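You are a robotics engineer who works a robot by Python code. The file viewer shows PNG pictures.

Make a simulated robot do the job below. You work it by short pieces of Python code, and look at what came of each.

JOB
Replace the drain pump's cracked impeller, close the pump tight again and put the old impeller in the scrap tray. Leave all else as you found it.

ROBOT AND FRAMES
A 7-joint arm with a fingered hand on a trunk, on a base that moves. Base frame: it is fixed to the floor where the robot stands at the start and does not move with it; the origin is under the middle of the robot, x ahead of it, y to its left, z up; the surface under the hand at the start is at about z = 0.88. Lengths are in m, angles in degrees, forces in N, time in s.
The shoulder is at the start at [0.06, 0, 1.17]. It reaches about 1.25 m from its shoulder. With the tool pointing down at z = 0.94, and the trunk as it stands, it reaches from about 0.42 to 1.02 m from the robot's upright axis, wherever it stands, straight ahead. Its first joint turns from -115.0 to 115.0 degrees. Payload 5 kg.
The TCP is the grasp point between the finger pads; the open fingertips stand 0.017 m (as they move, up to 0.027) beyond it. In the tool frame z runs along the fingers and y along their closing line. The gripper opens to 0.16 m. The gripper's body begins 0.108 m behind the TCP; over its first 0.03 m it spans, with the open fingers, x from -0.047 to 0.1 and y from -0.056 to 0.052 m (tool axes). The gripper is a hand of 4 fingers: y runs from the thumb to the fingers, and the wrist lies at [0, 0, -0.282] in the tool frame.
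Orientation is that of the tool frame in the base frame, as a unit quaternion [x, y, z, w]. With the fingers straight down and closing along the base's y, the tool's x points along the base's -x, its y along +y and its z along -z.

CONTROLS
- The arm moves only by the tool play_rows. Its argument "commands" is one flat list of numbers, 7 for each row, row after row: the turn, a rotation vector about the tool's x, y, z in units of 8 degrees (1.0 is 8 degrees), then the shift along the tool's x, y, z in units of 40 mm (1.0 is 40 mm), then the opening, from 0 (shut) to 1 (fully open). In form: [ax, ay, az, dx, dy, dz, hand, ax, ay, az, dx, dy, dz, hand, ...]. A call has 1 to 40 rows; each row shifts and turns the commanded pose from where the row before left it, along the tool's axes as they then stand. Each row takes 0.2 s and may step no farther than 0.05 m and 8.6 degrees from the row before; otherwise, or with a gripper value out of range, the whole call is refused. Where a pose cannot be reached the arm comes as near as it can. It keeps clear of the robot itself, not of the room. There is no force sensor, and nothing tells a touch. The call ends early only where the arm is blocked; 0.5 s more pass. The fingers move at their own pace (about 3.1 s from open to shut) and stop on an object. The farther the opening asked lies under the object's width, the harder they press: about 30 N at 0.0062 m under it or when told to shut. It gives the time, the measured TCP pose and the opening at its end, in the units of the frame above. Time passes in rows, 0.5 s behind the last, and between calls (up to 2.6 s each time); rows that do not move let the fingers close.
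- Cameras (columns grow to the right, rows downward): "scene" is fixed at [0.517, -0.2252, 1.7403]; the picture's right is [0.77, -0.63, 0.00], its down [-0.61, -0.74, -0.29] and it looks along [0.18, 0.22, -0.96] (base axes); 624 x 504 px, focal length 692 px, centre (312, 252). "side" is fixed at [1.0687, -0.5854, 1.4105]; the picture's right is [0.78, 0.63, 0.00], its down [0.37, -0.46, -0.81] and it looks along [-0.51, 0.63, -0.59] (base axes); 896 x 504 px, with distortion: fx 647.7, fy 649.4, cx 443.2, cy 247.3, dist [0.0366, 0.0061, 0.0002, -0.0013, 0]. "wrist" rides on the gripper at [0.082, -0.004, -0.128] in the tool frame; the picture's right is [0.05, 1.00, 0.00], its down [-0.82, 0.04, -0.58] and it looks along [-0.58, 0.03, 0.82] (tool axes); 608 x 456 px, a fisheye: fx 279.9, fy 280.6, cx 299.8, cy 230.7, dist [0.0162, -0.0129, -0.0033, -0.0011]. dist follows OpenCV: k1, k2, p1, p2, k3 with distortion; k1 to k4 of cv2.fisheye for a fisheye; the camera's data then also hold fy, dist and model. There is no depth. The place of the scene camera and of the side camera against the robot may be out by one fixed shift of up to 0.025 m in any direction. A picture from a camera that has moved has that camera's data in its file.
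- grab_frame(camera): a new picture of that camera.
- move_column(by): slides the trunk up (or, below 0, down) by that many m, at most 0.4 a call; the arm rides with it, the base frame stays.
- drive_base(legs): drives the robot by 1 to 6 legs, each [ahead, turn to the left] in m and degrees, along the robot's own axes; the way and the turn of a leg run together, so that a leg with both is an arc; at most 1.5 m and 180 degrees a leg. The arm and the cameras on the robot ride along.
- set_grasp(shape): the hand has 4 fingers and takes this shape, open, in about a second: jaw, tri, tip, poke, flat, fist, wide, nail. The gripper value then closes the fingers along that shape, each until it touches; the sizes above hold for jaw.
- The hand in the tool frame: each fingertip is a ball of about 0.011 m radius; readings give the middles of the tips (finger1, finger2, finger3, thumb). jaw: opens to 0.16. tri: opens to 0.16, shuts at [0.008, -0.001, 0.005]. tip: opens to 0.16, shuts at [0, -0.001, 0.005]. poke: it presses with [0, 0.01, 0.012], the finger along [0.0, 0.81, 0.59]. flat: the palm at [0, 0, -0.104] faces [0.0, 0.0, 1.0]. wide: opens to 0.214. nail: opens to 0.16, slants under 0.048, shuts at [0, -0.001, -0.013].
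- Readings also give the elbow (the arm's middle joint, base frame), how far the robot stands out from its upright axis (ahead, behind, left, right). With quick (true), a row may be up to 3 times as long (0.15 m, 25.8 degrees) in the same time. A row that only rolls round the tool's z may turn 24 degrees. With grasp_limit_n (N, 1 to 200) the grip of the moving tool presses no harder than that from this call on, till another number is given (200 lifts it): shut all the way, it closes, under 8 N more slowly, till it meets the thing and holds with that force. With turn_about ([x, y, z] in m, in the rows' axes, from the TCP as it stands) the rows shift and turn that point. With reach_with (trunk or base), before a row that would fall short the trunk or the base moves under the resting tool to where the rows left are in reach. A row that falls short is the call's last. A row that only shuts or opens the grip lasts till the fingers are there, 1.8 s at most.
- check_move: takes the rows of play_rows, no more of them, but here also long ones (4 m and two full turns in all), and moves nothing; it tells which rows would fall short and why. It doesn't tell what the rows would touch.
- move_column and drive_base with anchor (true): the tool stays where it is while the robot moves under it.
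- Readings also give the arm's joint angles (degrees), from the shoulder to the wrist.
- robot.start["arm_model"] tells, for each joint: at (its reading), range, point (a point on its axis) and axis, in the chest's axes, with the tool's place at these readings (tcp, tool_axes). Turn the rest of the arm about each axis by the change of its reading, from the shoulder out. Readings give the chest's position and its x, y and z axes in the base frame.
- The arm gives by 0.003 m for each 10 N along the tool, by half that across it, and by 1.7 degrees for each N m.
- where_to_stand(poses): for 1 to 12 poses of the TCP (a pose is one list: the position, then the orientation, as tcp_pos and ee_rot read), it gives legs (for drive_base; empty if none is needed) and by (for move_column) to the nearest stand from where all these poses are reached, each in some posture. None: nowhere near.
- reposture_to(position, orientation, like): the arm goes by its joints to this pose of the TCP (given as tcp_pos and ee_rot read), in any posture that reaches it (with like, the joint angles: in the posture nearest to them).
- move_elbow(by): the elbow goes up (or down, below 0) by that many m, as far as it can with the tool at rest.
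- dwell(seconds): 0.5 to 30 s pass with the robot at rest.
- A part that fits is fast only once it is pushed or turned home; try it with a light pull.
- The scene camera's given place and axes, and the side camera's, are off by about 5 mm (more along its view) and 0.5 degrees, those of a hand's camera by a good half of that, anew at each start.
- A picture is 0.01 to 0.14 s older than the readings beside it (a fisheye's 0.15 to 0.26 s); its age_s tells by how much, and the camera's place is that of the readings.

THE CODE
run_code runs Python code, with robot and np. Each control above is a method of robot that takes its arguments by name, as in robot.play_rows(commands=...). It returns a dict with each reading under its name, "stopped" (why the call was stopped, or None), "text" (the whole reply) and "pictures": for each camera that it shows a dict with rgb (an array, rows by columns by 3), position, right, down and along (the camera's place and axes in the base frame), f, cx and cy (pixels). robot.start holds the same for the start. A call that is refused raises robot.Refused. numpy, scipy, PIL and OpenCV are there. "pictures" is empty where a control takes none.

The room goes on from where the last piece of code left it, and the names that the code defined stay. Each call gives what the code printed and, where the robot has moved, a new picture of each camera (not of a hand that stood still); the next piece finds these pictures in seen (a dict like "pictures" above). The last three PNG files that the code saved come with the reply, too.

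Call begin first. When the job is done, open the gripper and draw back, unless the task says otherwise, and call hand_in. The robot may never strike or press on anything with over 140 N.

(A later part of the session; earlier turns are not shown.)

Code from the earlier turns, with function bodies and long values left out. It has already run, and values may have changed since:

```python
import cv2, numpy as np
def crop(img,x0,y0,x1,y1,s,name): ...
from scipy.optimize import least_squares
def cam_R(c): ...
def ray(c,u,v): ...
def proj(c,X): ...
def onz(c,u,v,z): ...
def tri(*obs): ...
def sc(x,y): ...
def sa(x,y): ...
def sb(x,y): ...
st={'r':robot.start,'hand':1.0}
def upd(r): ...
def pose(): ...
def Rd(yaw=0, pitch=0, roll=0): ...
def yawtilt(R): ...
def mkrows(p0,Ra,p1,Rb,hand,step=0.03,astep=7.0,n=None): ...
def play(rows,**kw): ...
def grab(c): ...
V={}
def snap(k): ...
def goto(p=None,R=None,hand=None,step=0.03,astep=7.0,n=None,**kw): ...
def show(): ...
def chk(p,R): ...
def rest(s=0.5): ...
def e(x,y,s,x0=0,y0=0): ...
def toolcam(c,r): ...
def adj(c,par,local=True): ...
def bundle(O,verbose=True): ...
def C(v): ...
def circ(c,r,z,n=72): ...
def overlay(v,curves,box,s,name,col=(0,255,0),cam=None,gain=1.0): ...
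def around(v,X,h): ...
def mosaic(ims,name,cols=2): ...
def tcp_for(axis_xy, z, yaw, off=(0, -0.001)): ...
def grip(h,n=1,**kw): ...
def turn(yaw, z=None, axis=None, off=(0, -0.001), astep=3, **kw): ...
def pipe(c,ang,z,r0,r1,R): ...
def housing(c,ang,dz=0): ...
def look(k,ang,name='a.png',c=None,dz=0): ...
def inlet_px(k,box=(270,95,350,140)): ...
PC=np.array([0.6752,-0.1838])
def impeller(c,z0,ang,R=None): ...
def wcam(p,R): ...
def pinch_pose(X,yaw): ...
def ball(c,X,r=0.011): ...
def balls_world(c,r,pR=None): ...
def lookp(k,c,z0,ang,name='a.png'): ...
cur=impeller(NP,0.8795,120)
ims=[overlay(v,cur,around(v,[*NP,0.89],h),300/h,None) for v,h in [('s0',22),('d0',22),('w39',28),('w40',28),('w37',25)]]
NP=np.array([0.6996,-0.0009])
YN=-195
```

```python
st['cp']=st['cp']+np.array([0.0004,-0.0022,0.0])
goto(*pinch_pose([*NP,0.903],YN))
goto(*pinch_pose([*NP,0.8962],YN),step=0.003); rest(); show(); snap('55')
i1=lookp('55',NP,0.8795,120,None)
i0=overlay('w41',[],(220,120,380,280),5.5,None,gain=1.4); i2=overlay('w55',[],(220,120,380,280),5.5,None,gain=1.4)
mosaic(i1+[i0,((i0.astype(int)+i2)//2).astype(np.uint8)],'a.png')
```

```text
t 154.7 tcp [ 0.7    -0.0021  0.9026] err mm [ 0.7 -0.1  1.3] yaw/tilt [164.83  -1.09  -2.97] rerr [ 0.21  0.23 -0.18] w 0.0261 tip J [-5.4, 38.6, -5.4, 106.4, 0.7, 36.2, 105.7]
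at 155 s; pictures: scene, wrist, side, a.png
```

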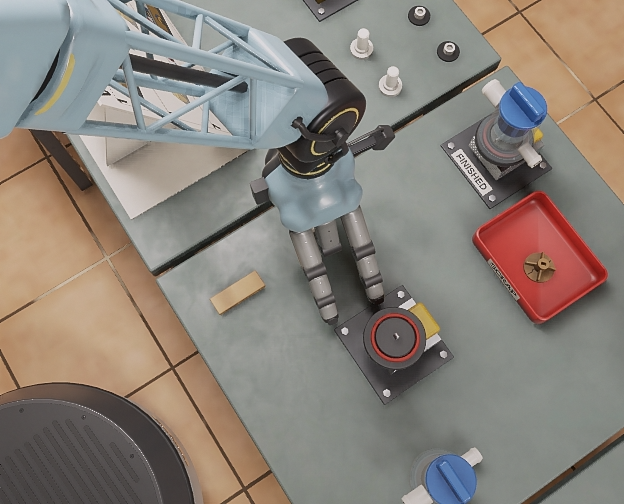

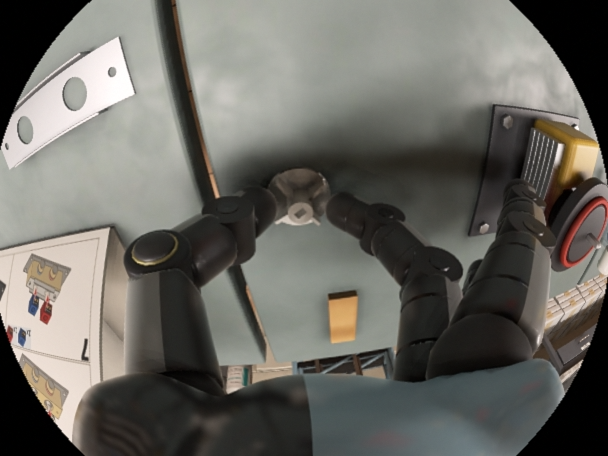

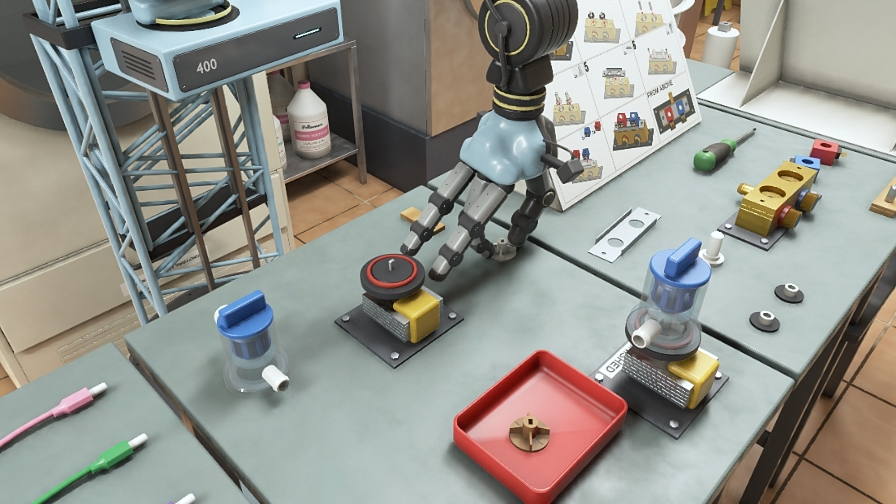

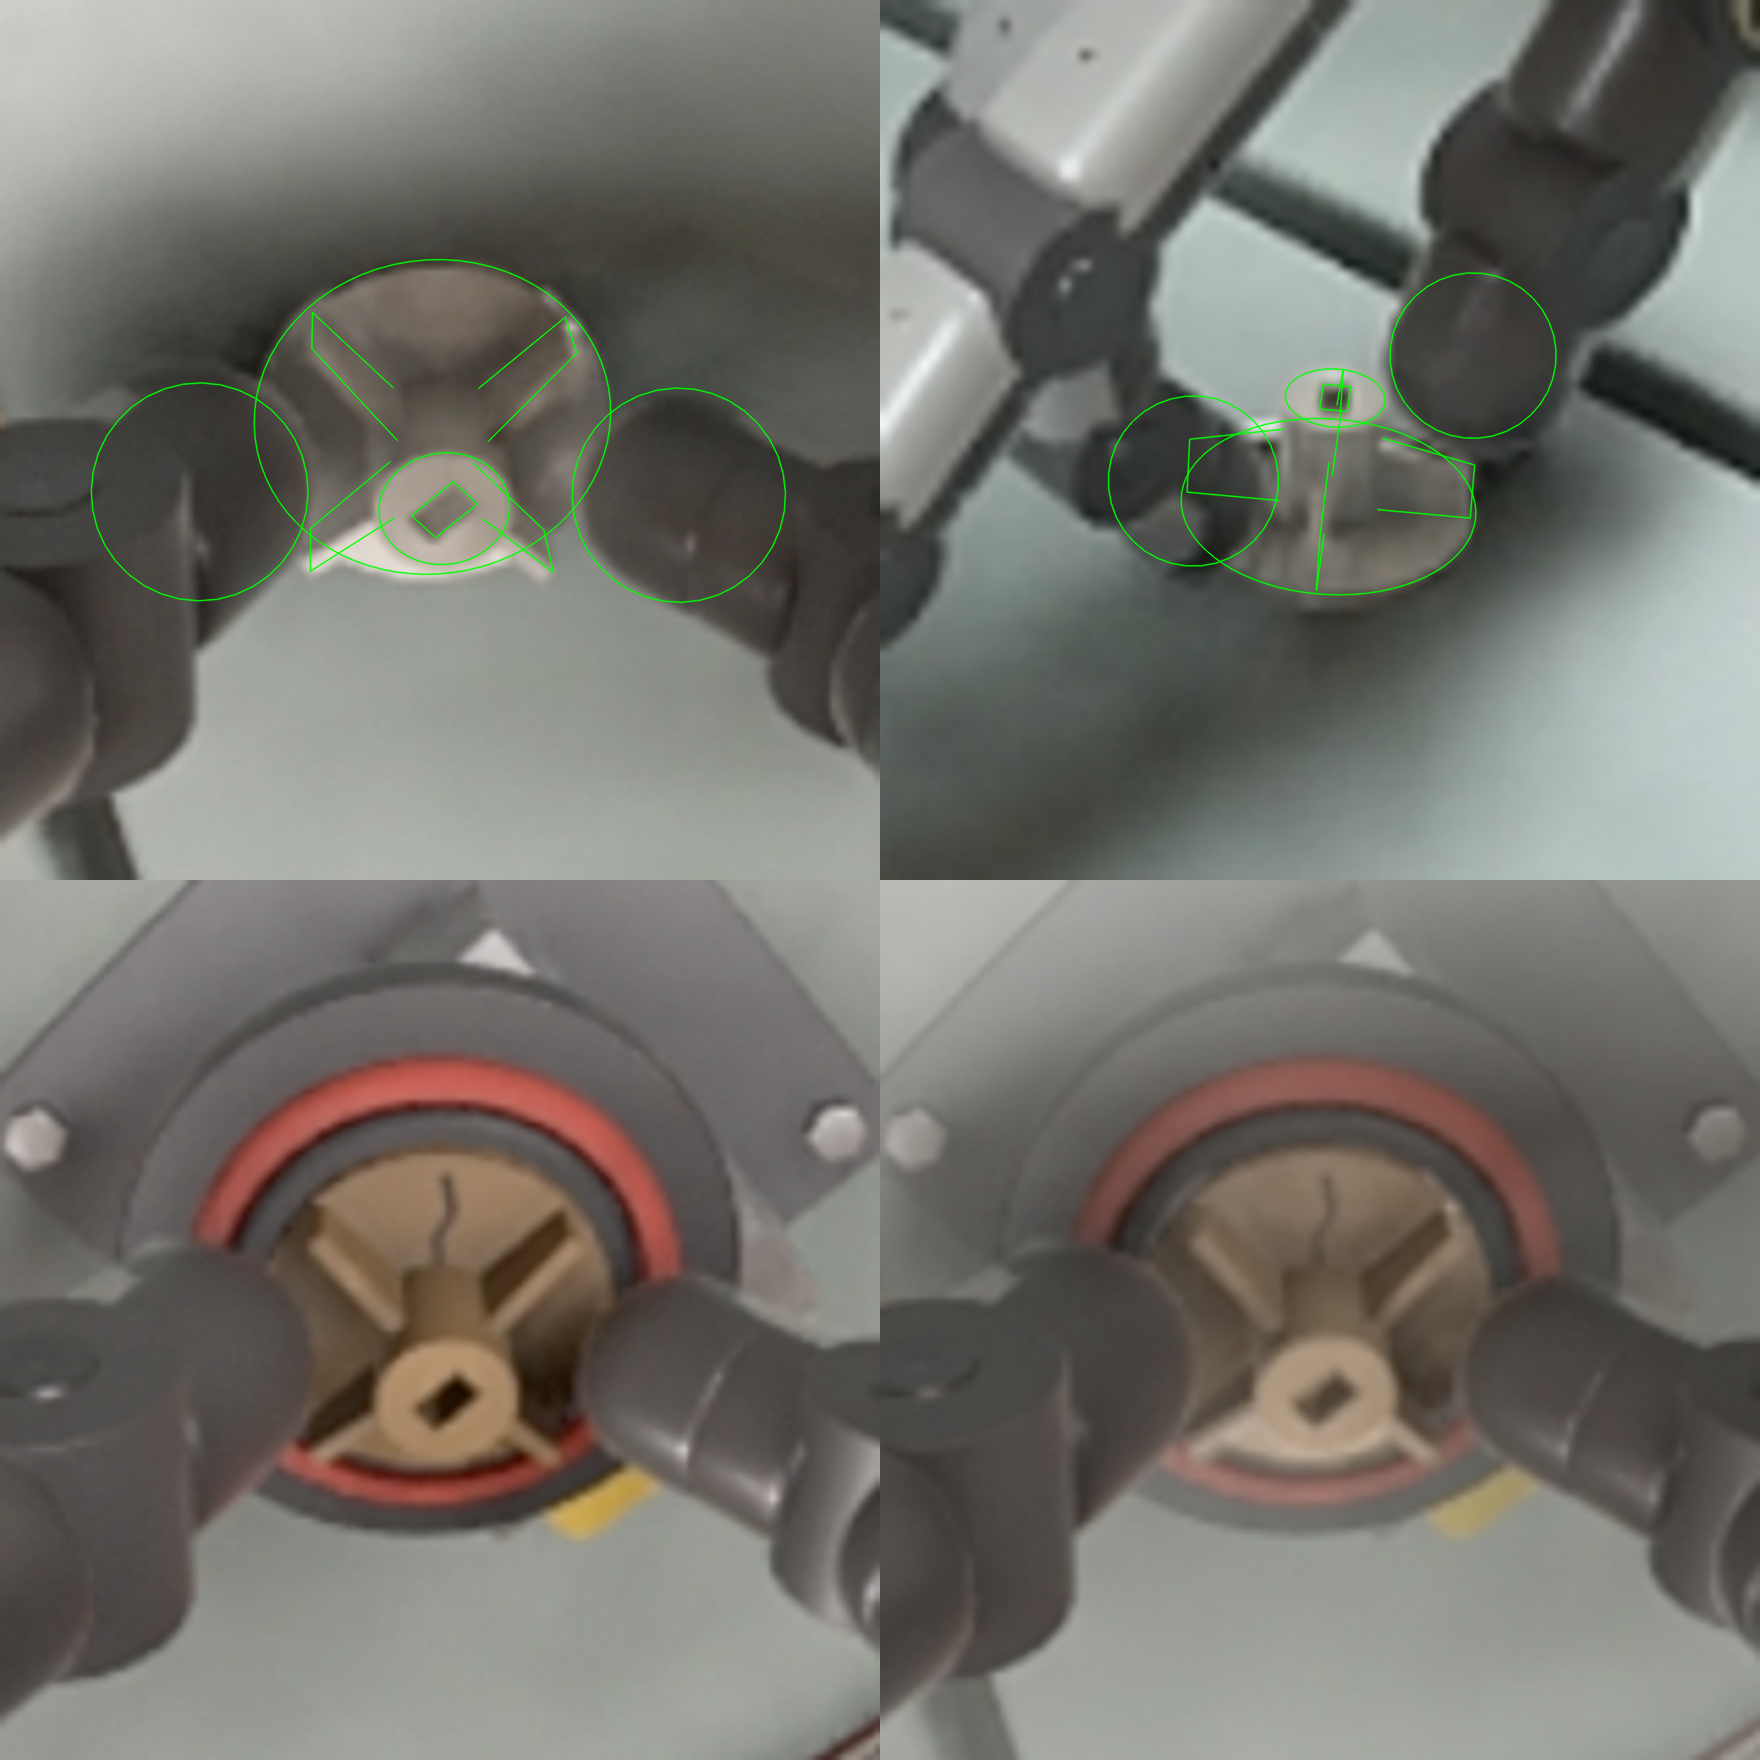

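```python
grip(0.0,1,grasp_limit_n=6); grip(0.0,3,grasp_limit_n=20); rest(1.0); show(); print(st['r']['fingertips']); snap('56')
goto(*pinch_pose([*NP,0.912],YN),step=0.004); goto(*pinch_pose([*NP,0.95],YN),step=0.01); rest(); show(); snap('57')
def cmpw(ka,kb,box=(250,150,350,250),s=6):
    a=overlay('w'+ka,[],box,s,None,gain=1.4); b=overlay('w'+kb,[],box,s,None,gain=1.4)
    return [a,b,((a.astype(int)+b)//2).astype(np.uint8)]
mosaic(cmpw('47','56')+cmpw('47','57'),'a.png',3)
```

```text
t 156.2 tcp [ 0.7    -0.0021  0.9025] err mm [ 0.7 -0.1  1.2] yaw/tilt [164.83  -1.09  -2.97] rerr [ 0.21  0.23 -0.18] w 0.0112 tip J [-5.4, 38.6, -5.4, 106.4, 0.7, 36.2, 105.7]
[[0.0293, 0.1133, -0.0058], [0.0001, 0.0141, 0.0055], [-0.0299, 0.1138, -0.0061], [0.0005, -0.0174, 0.0041]]
t 157.3 tcp [ 0.7    -0.0021  0.9026] err mm [ 0.7 -0.1  1.3] yaw/tilt [164.83  -1.09  -2.97] rerr [ 0.21  0.23 -0.18] w 0.0107 tip J [-5.4, 38.6, -5.4, 106.4, 0.7, 36.2, 105.7]
[[0.0299, 0.0965, 0.004], [-0.0005, 0.0136, 0.0051], [-0.0306, 0.0952, 0.0037], [0.0005, -0.0174, 0.0041]]
t 158.3 tcp [ 0.7    -0.0021  0.9026] err mm [ 0.7 -0.1  1.3] yaw/tilt [164.83  -1.09  -2.97] rerr [ 0.21  0.23 -0.18] w 0.0107 tip J [-5.4, 38.6, -5.4, 106.4, 0.7, 36.2, 105.7]
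[[0.0299, 0.0948, 0.0047], [-0.0005, 0.0136, 0.0051], [-0.0297, 0.094, 0.0039], [0.0005, -0.0174, 0.0041]]
t 161.0 tcp [ 0.701  -0.0002  0.9553] err mm [1.7 1.8 0.2] yaw/tilt [164.83  -1.09  -2.97] rerr [ 0.21  0.23 -0.18] w 0.0111 tip J [-6.0, 34.2, -6.1, 105.7, 0.7, 41.3, 105.4]
at 161 s; pictures: scene, wrist, side, a.png
```

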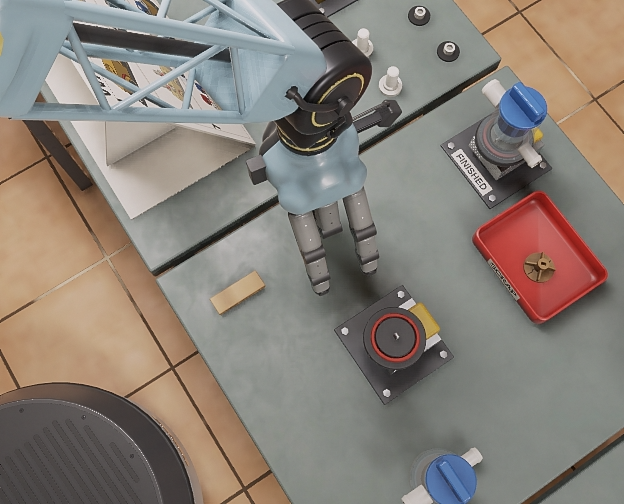

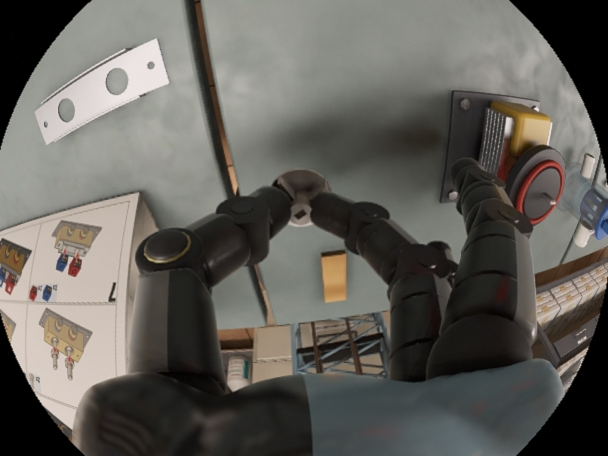

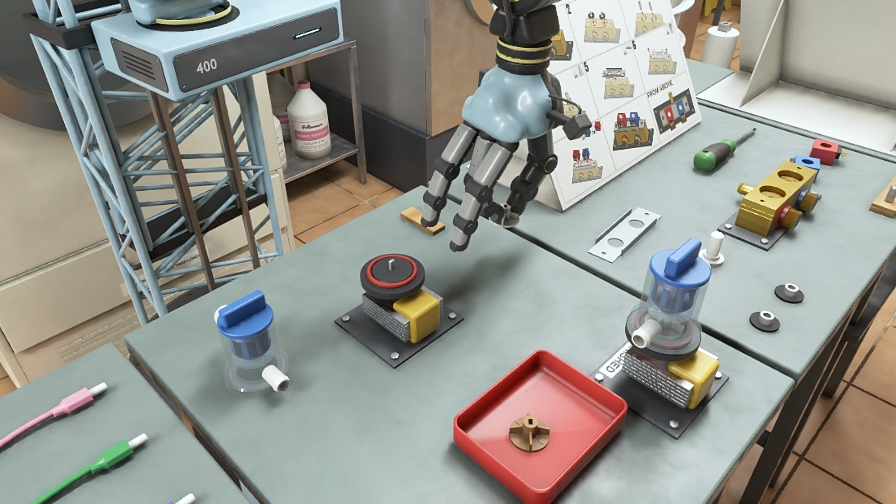

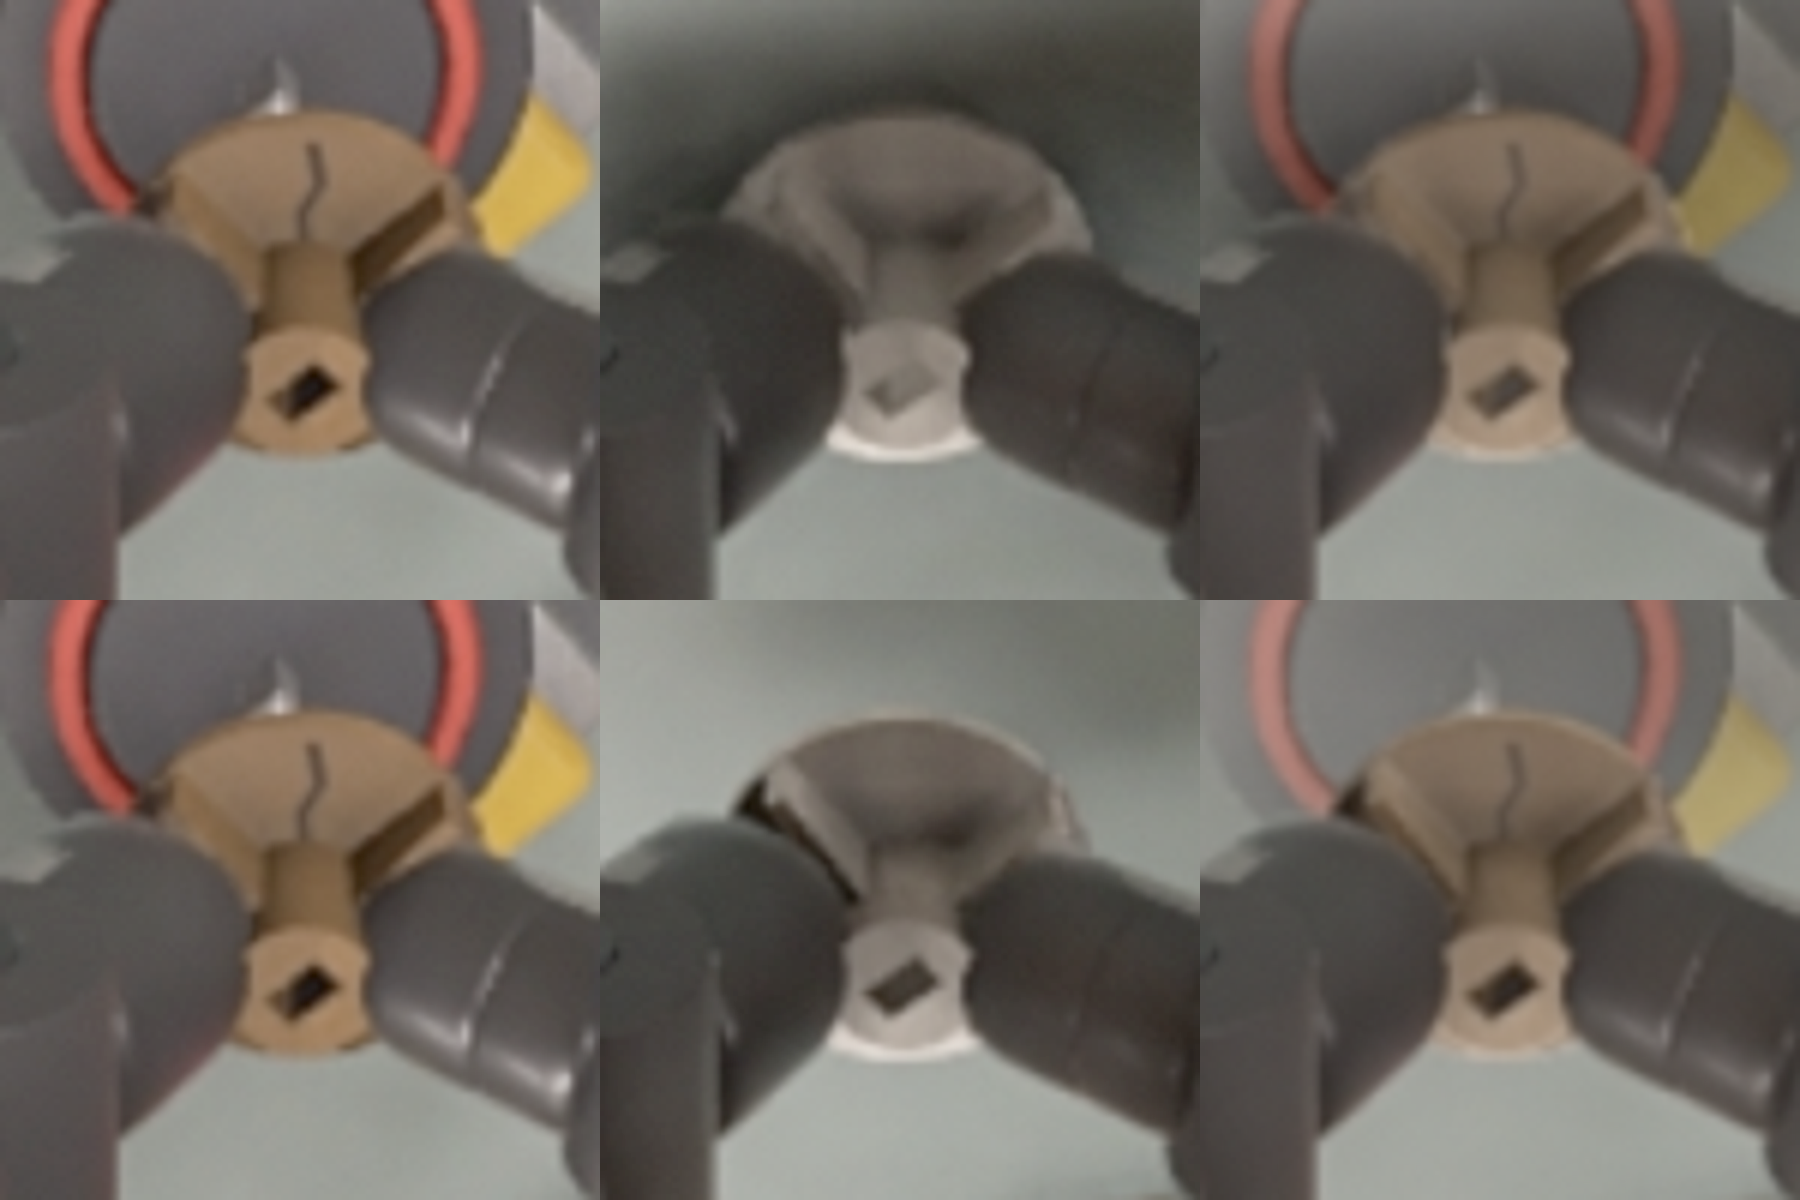

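```python
goto(*pinch_pose([*NP,1.02],YN),step=0.02)
goto(*pinch_pose([0.68,-0.15,1.03],YN),step=0.02)
goto(*pinch_pose([*PC,1.02],-50.8),step=0.02,astep=8); show()
goto(*pinch_pose([*PC,0.9905],-50.8),step=0.006); rest(); show(); snap('58')
def cmpv(c,ka,kb,box,s):
    a=overlay(c+ka,[],box,s,None,gain=1.3); b=overlay(c+kb,[],box,s,None,gain=1.3)
    return [a,b,((a.astype(int)+b)//2).astype(np.uint8)]
mosaic(cmpv('w','46','58',(225,100,375,250),4)+cmpv('d','46','58',(352,218,432,298),7.5),'a.png',3)
def redfit(k,c='w'):
    # centre line of the red seal ring: fit a 3-D shift of the camera
    im=np.asarray(V[c+k]['rgb']).astype(float); m=(im[...,0]>1.7*im[...,1])&(im[...,0]>1.7*im[...,2])&(im[...,0]>90)
    return m
def shift(ka,kb,box,c='w'):
    x0,y0,x1,y1=box
    f=lambda k: cv2.GaussianBlur(np.asarray(V[c+k]['rgb']).astype(np.float32)[...,0],(0,0),0.8)
    a=f(ka)[y0:y1,x0:x1]; b=f(kb)[y0-8:y1+8,x0-8:x1+8]
    a=cv2.resize(a,None,fx=5,fy=5,interpolation=cv2.INTER_CUBIC); b=cv2.resize(b,None,fx=5,fy=5,interpolation=cv2.INTER_CUBIC)
    m=cv2.matchTemplate(b,a,cv2.TM_CCOEFF_NORMED); _,v,_,l=cv2.minMaxLoc(m)
    return np.array(l)/5-8,round(v,3)
print('ring',shift('46','58',(255,132,342,160)),'boltL',shift('46','58',(220,146,240,166)),'boltR',shift('46','58',(355,145,375,165)),'boltT',shift('46','58',(294,75,316,97)))
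```

```text
t 168.6 tcp [ 0.6774 -0.1822  1.0274] err mm [1.3 0.9 2.3] yaw/tilt [-50.72   2.32   1.95] rerr [-0.14  0.24  0.08] w 0.0107 tip J [39.7, 30.5, 28.7, 105.6, -16.1, 46.5, -42.8]
t 170.4 tcp [ 0.6769 -0.1811  0.9965] err mm [0.8 2.  0.9] yaw/tilt [-50.82   2.32   1.94] rerr [-0.14  0.24 -0.02] w 0.0107 tip J [38.7, 32.6, 27.5, 106.4, -17.3, 43.6, -41.8]
ring (array([-2.4,  2. ]), 0.996) boltL (array([-1.2,  1.2]), 0.997) boltR (array([-1.8,  1.6]), 0.994) boltT (array([-1.6,  1.8]), 0.996)
at 170 s; pictures: scene, wrist, side, a.png
```

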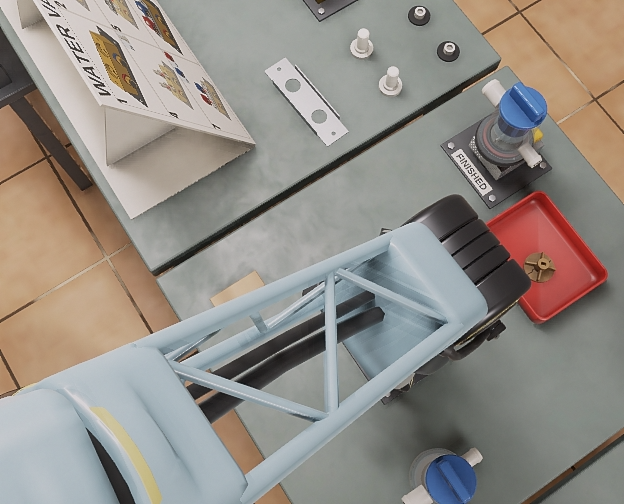

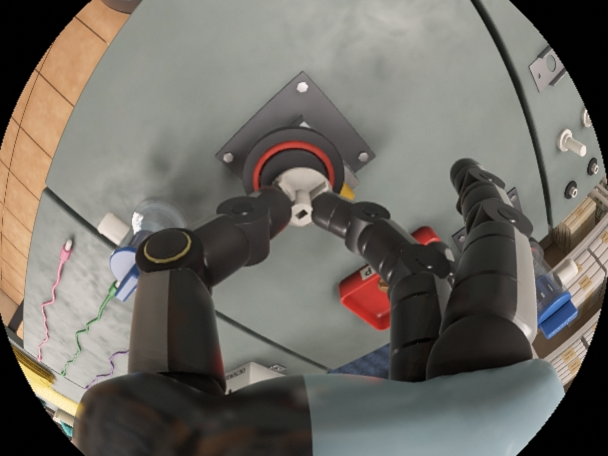

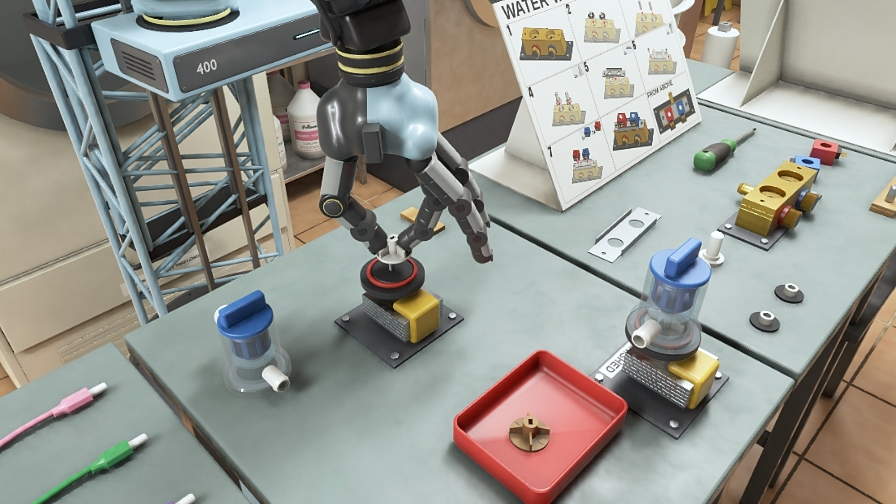

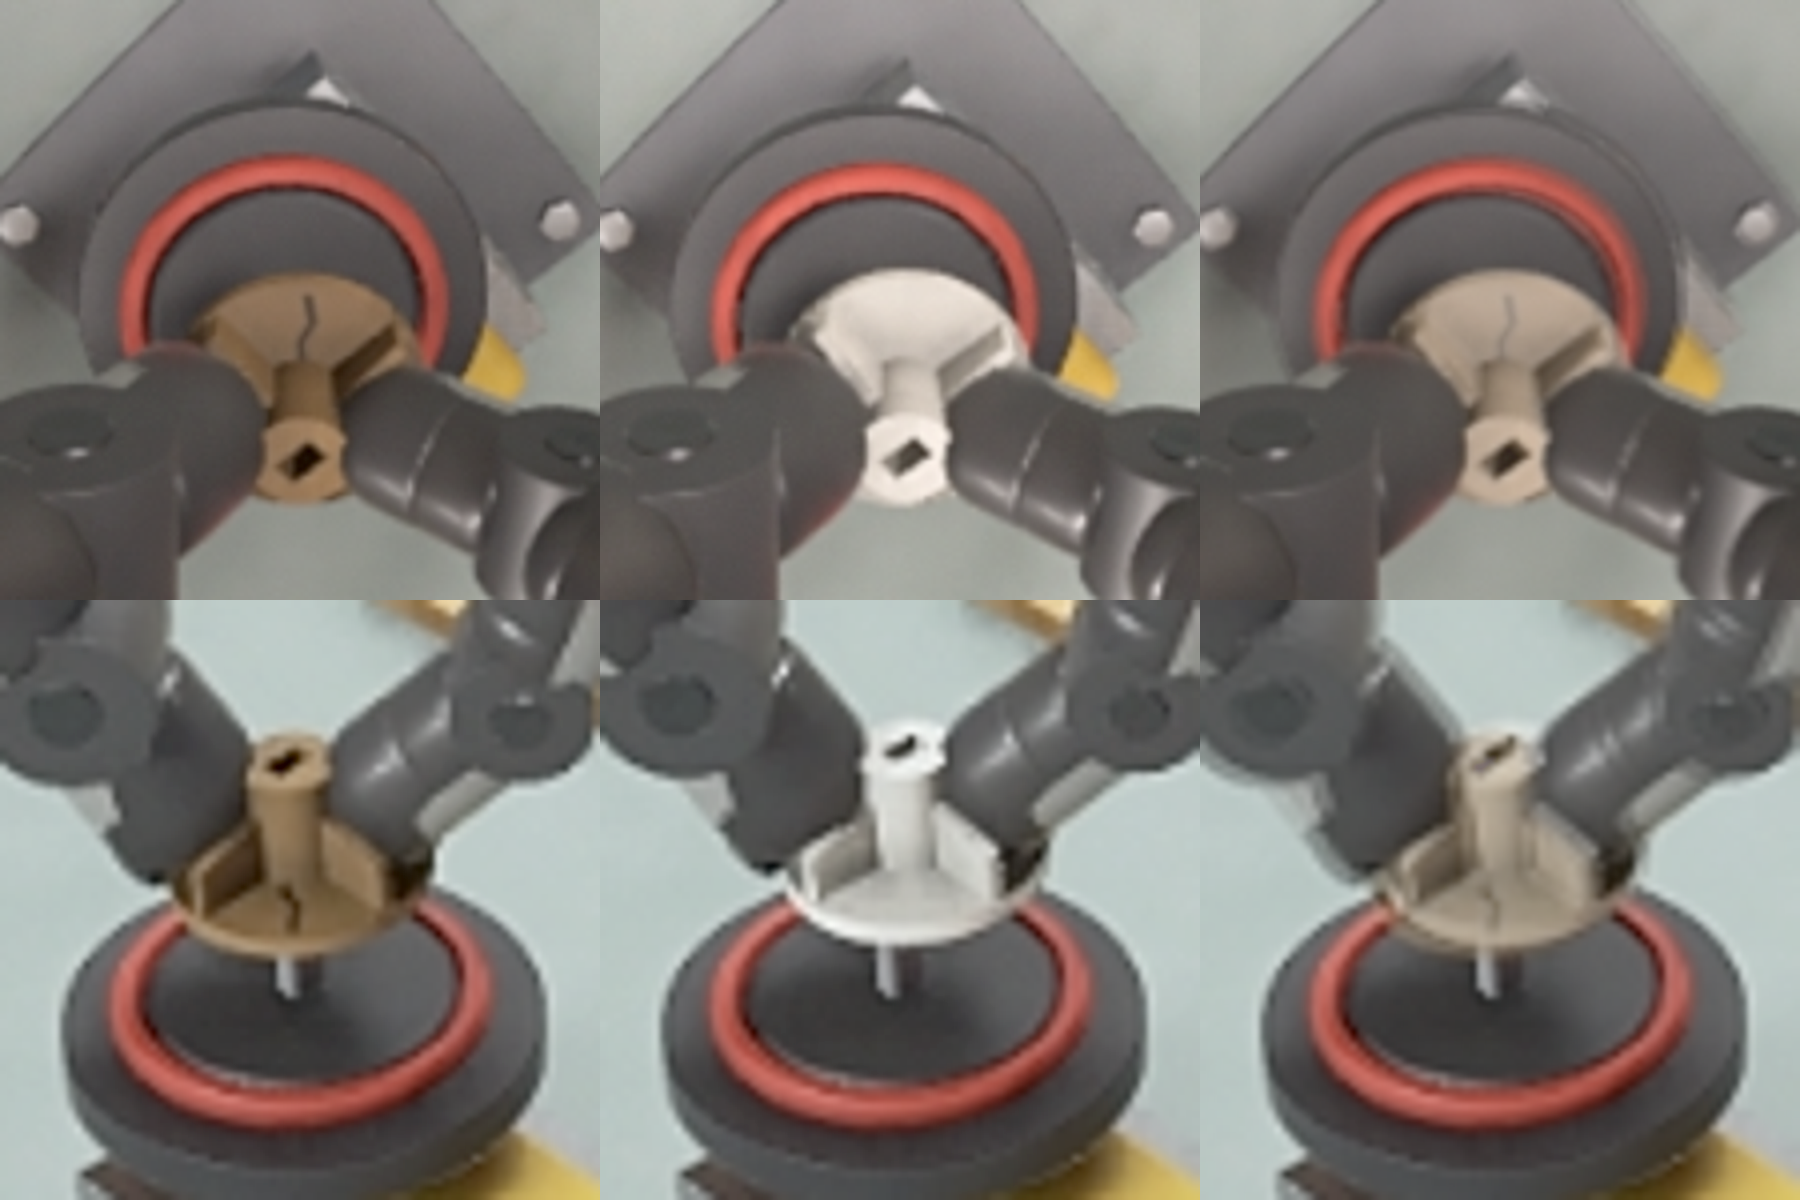

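```python
def shift(ka,kb,box,c='w',m=12):
    x0,y0,x1,y1=[int(round(b)) for b in box]
    f=lambda k: cv2.GaussianBlur(np.asarray(V[c+k]['rgb']).astype(np.float32)[...,0],(0,0),0.8)
    a=f(ka)[y0:y1,x0:x1]; b=f(kb)[y0-m:y1+m,x0-m:x1+m]
    a=cv2.resize(a,None,fx=8,fy=8,interpolation=cv2.INTER_CUBIC); b=cv2.resize(b,None,fx=8,fy=8,interpolation=cv2.INTER_CUBIC)
    mm=cv2.matchTemplate(b,a,cv2.TM_CCOEFF_NORMED); _,v,_,l=cv2.minMaxLoc(mm)
    return np.array(l)/8-m,round(v,3)
ZREF={'42':0.9685,'43':0.9715,'44':0.9755,'45':0.9835,'46':0.9905}
def hand_offset(kr,k):
    p,R=pinch_pose([*PC,ZREF[kr]],-50.8); cw=wcam(p,R)
    Xr=np.array([*PC,0.95])+R.apply([0.02,0,0]); u=proj(cw,Xr)[0]
    s1,v1=shift(kr,k,(u[0]-42,u[1]-18,u[0]+42,u[1]+6))
    cd=C('d0'); obs=[];Xs=[]
    for y in(-0.036,0.036):
        Xf=p+R.apply([0,y,-0.012]); uu=proj(cd,Xf)[0]
        s,v=shift(kr,k,(uu[0]-13,uu[1]-18,uu[0]+13,uu[1]+8),'d'); obs.append(s);Xs.append(Xf)
    def res(d): return np.r_[(proj(cw,Xr-d)-proj(cw,Xr))[0]-s1,0.7*np.concatenate([(proj(cd,X+d)-proj(cd,X))[0]-o for X,o in zip(Xs,obs)])]
    s=least_squares(res,np.zeros(3),x_scale=0.001); print(kr,k,'ring',s1,v1,'side',obs,'-> mm',np.round(s.x*1000,2),'res',np.round(s.fun,2))
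    return s.x
for a,b in [('42','43'),('43','44'),('44','45'),('45','46'),('46','58')]: hand_offset(a,b)
st['cp']=st['cp']+np.array([0.0004,0.0023,0])
goto(*pinch_pose([*PC,0.9865],-50.8),step=0.002); rest(); show(); snap('59'); d=hand_offset('45','59')
mosaic(cmpv('w','45','59',(260,155,345,240),7)+cmpv('d','45','59',(357,225,427,295),8.5),'a.png',3)
```

```text
42 43 ring [-0.25  -1.875] 0.992 side [array([-0.125, -2.5  ]), array([-0.25, -2.5 ])] -> mm [-0.11  0.03  3.24] res [-0.01  0.01 -0.12  0.01  0.1  -0.  ]
43 44 ring [ 0. -2.] 0.996 side [array([-0.375, -1.75 ]), array([-0.25, -1.5 ])] -> mm [ 0.11 -0.37  2.4 ] res [ 0.02 -0.    0.02  0.09  0.04 -0.09]
44 45 ring [-2.  -6.5] 0.987 side [array([-0.375, -7.125]), array([ 0.125, -6.875])] -> mm [ 0.95 -0.19  9.66] res [ 0.13 -0.01  0.11  0.09  0.19 -0.12]
45 46 ring [-1.    -3.125] 0.993 side [array([-0.125, -4.625]), array([-1.375, -0.625])] -> mm [ 0.58 -0.44  3.95] res [ 0.41 -0.   -0.06  1.37  1.02 -1.44]
46 58 ring [-2.375  2.   ] 0.997 side [array([ 1.75, -1.25]), array([ 2.   , -0.875])] -> mm [0.26 2.18 0.26] res [-0.18  0.01 -0.08  0.15 -0.33 -0.11]
t 171.8 tcp [ 0.678  -0.1843  0.9921] err mm [ 1.9 -1.2  0.5] yaw/tilt [-50.98   2.17   1.89] rerr [-0.19  0.39 -0.17] w 0.0107 tip J [38.7, 33.0, 27.3, 106.4, -17.5, 43.2, -41.9]
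45 59 ring [-0.375 -2.25 ] 0.996 side [array([ 0.125, -1.625]), array([ 0.625, -0.625])] -> mm [ 0.7  -0.46  1.98] res [-0.16  0.01 -0.08  0.37 -0.3  -0.34]
at 172 s; pictures: scene, wrist, side, a.png
```

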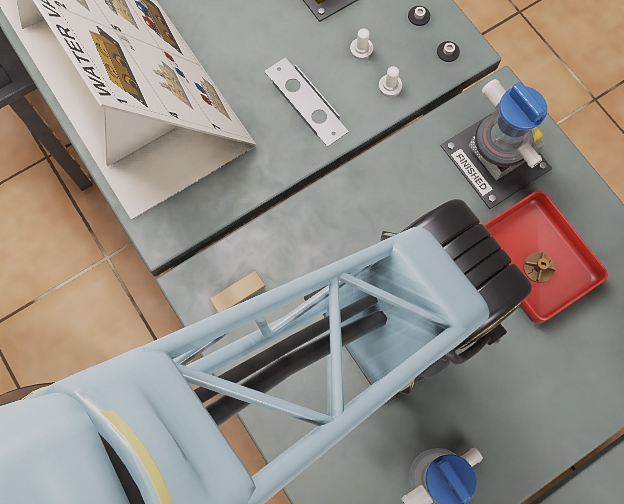

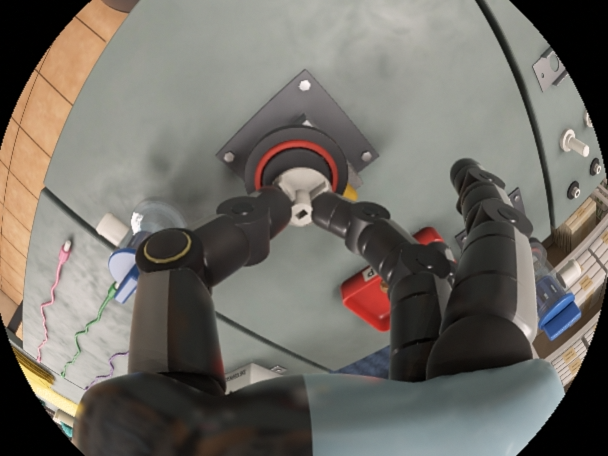

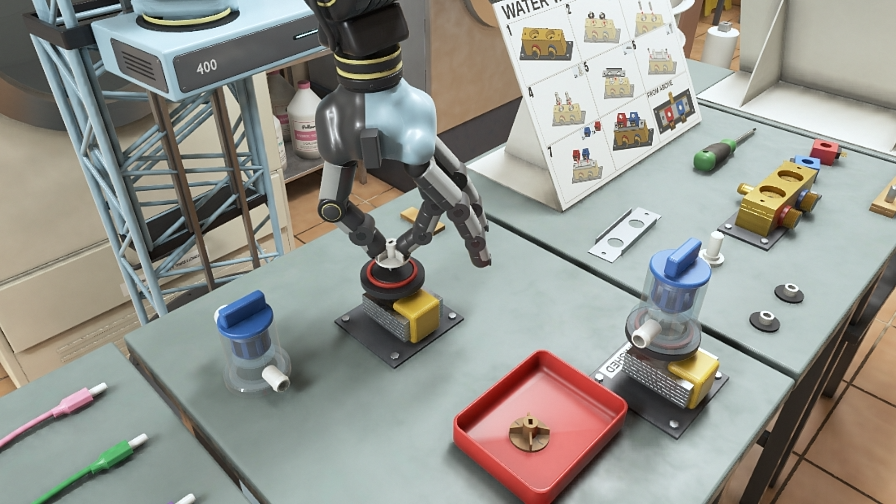

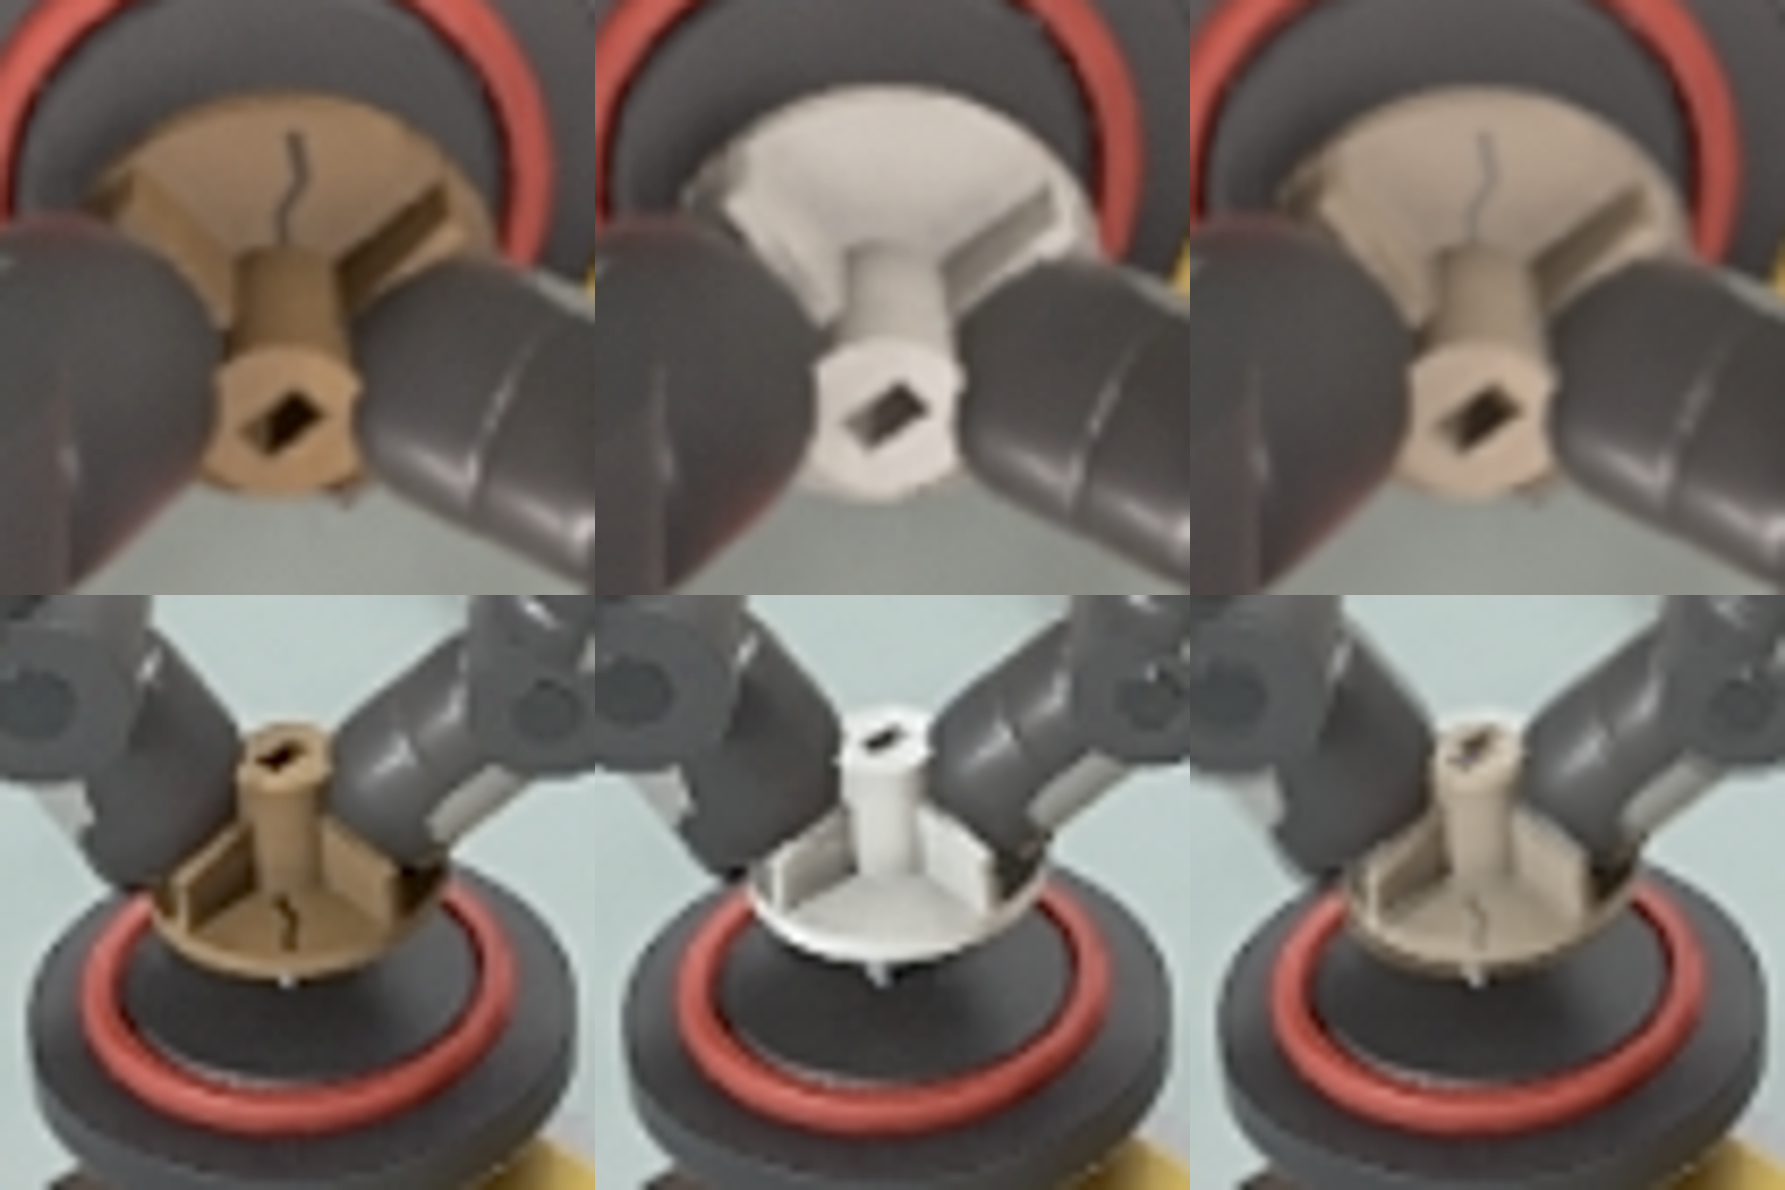

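```python
hand_offset('44','59')
YI=-48.6
st['cp']=st['cp']+np.array([0.0014,-0.0003,0])
goto(*pinch_pose([*PC,0.9855],YI),n=2); rest(); show(); snap('60'); hand_offset('45','60')
goto(*pinch_pose([*PC,0.9815],YI),step=0.001); rest(); show(); snap('61'); hand_offset('44','61')
goto(*pinch_pose([*PC,0.979],YI),step=0.001); rest(); show(); snap('62'); hand_offset('44','62')
mosaic(cmpv('w','44','62',(260,155,345,240),7)+cmpv('d','44','62',(357,225,427,295),8.5),'a.png',3)
```

```text
44 59 ring [-2.375 -8.75 ] 0.981 side [array([-0.125, -8.625]), array([ 1.125, -8.625])] -> mm [ 1.6  -0.5  12.14] res [-0.16  0.   -0.04  0.04 -0.34 -0.01]
t 173.0 tcp [ 0.6748 -0.1853  0.989 ] err mm [-1.2 -2.2 -1.6] yaw/tilt [-48.57   2.18   2.04] rerr [-0.15  0.3   0.04] w 0.0107 tip J [39.2, 33.1, 27.8, 106.7, -17.9, 43.1, -43.9]
45 60 ring [1.75  1.125] 0.998 side [array([-0.625, -0.25 ]), array([-0.5 , -0.75])] -> mm [-1.27 -0.05  0.07] res [-0.21  0.01 -0.18 -0.15 -0.31  0.2 ]
t 174.7 tcp [ 0.6757 -0.1834  0.9881] err mm [-0.3 -0.3  1.5] yaw/tilt [-48.57   2.18   2.04] rerr [-0.15  0.3   0.04] w 0.0107 tip J [39.1, 33.3, 27.6, 106.8, -18.1, 42.8, -43.8]
44 61 ring [ 0.25  -3.875] 0.991 side [array([-0.75, -4.5 ]), array([-0.125, -5.75 ])] -> mm [-0.31 -0.34  6.69] res [-0.18  0.01 -0.14 -0.41 -0.3   0.45]
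t 176.3 tcp [ 0.6749 -0.1842  0.9856] err mm [-1.1 -1.1  1.5] yaw/tilt [-48.57   2.18   2.04] rerr [-0.15  0.3   0.04] w 0.0107 tip J [39.0, 33.5, 27.5, 106.9, -18.2, 42.6, -43.7]
44 62 ring [ 0.625 -2.5  ] 0.993 side [array([-0.625, -3.125]), array([-0.875, -1.75 ])] -> mm [-0.23 -0.65  3.44] res [ 0.01  0.01 -0.15  0.49  0.18 -0.49]
at 176 s; pictures: scene, wrist, side, a.png
```

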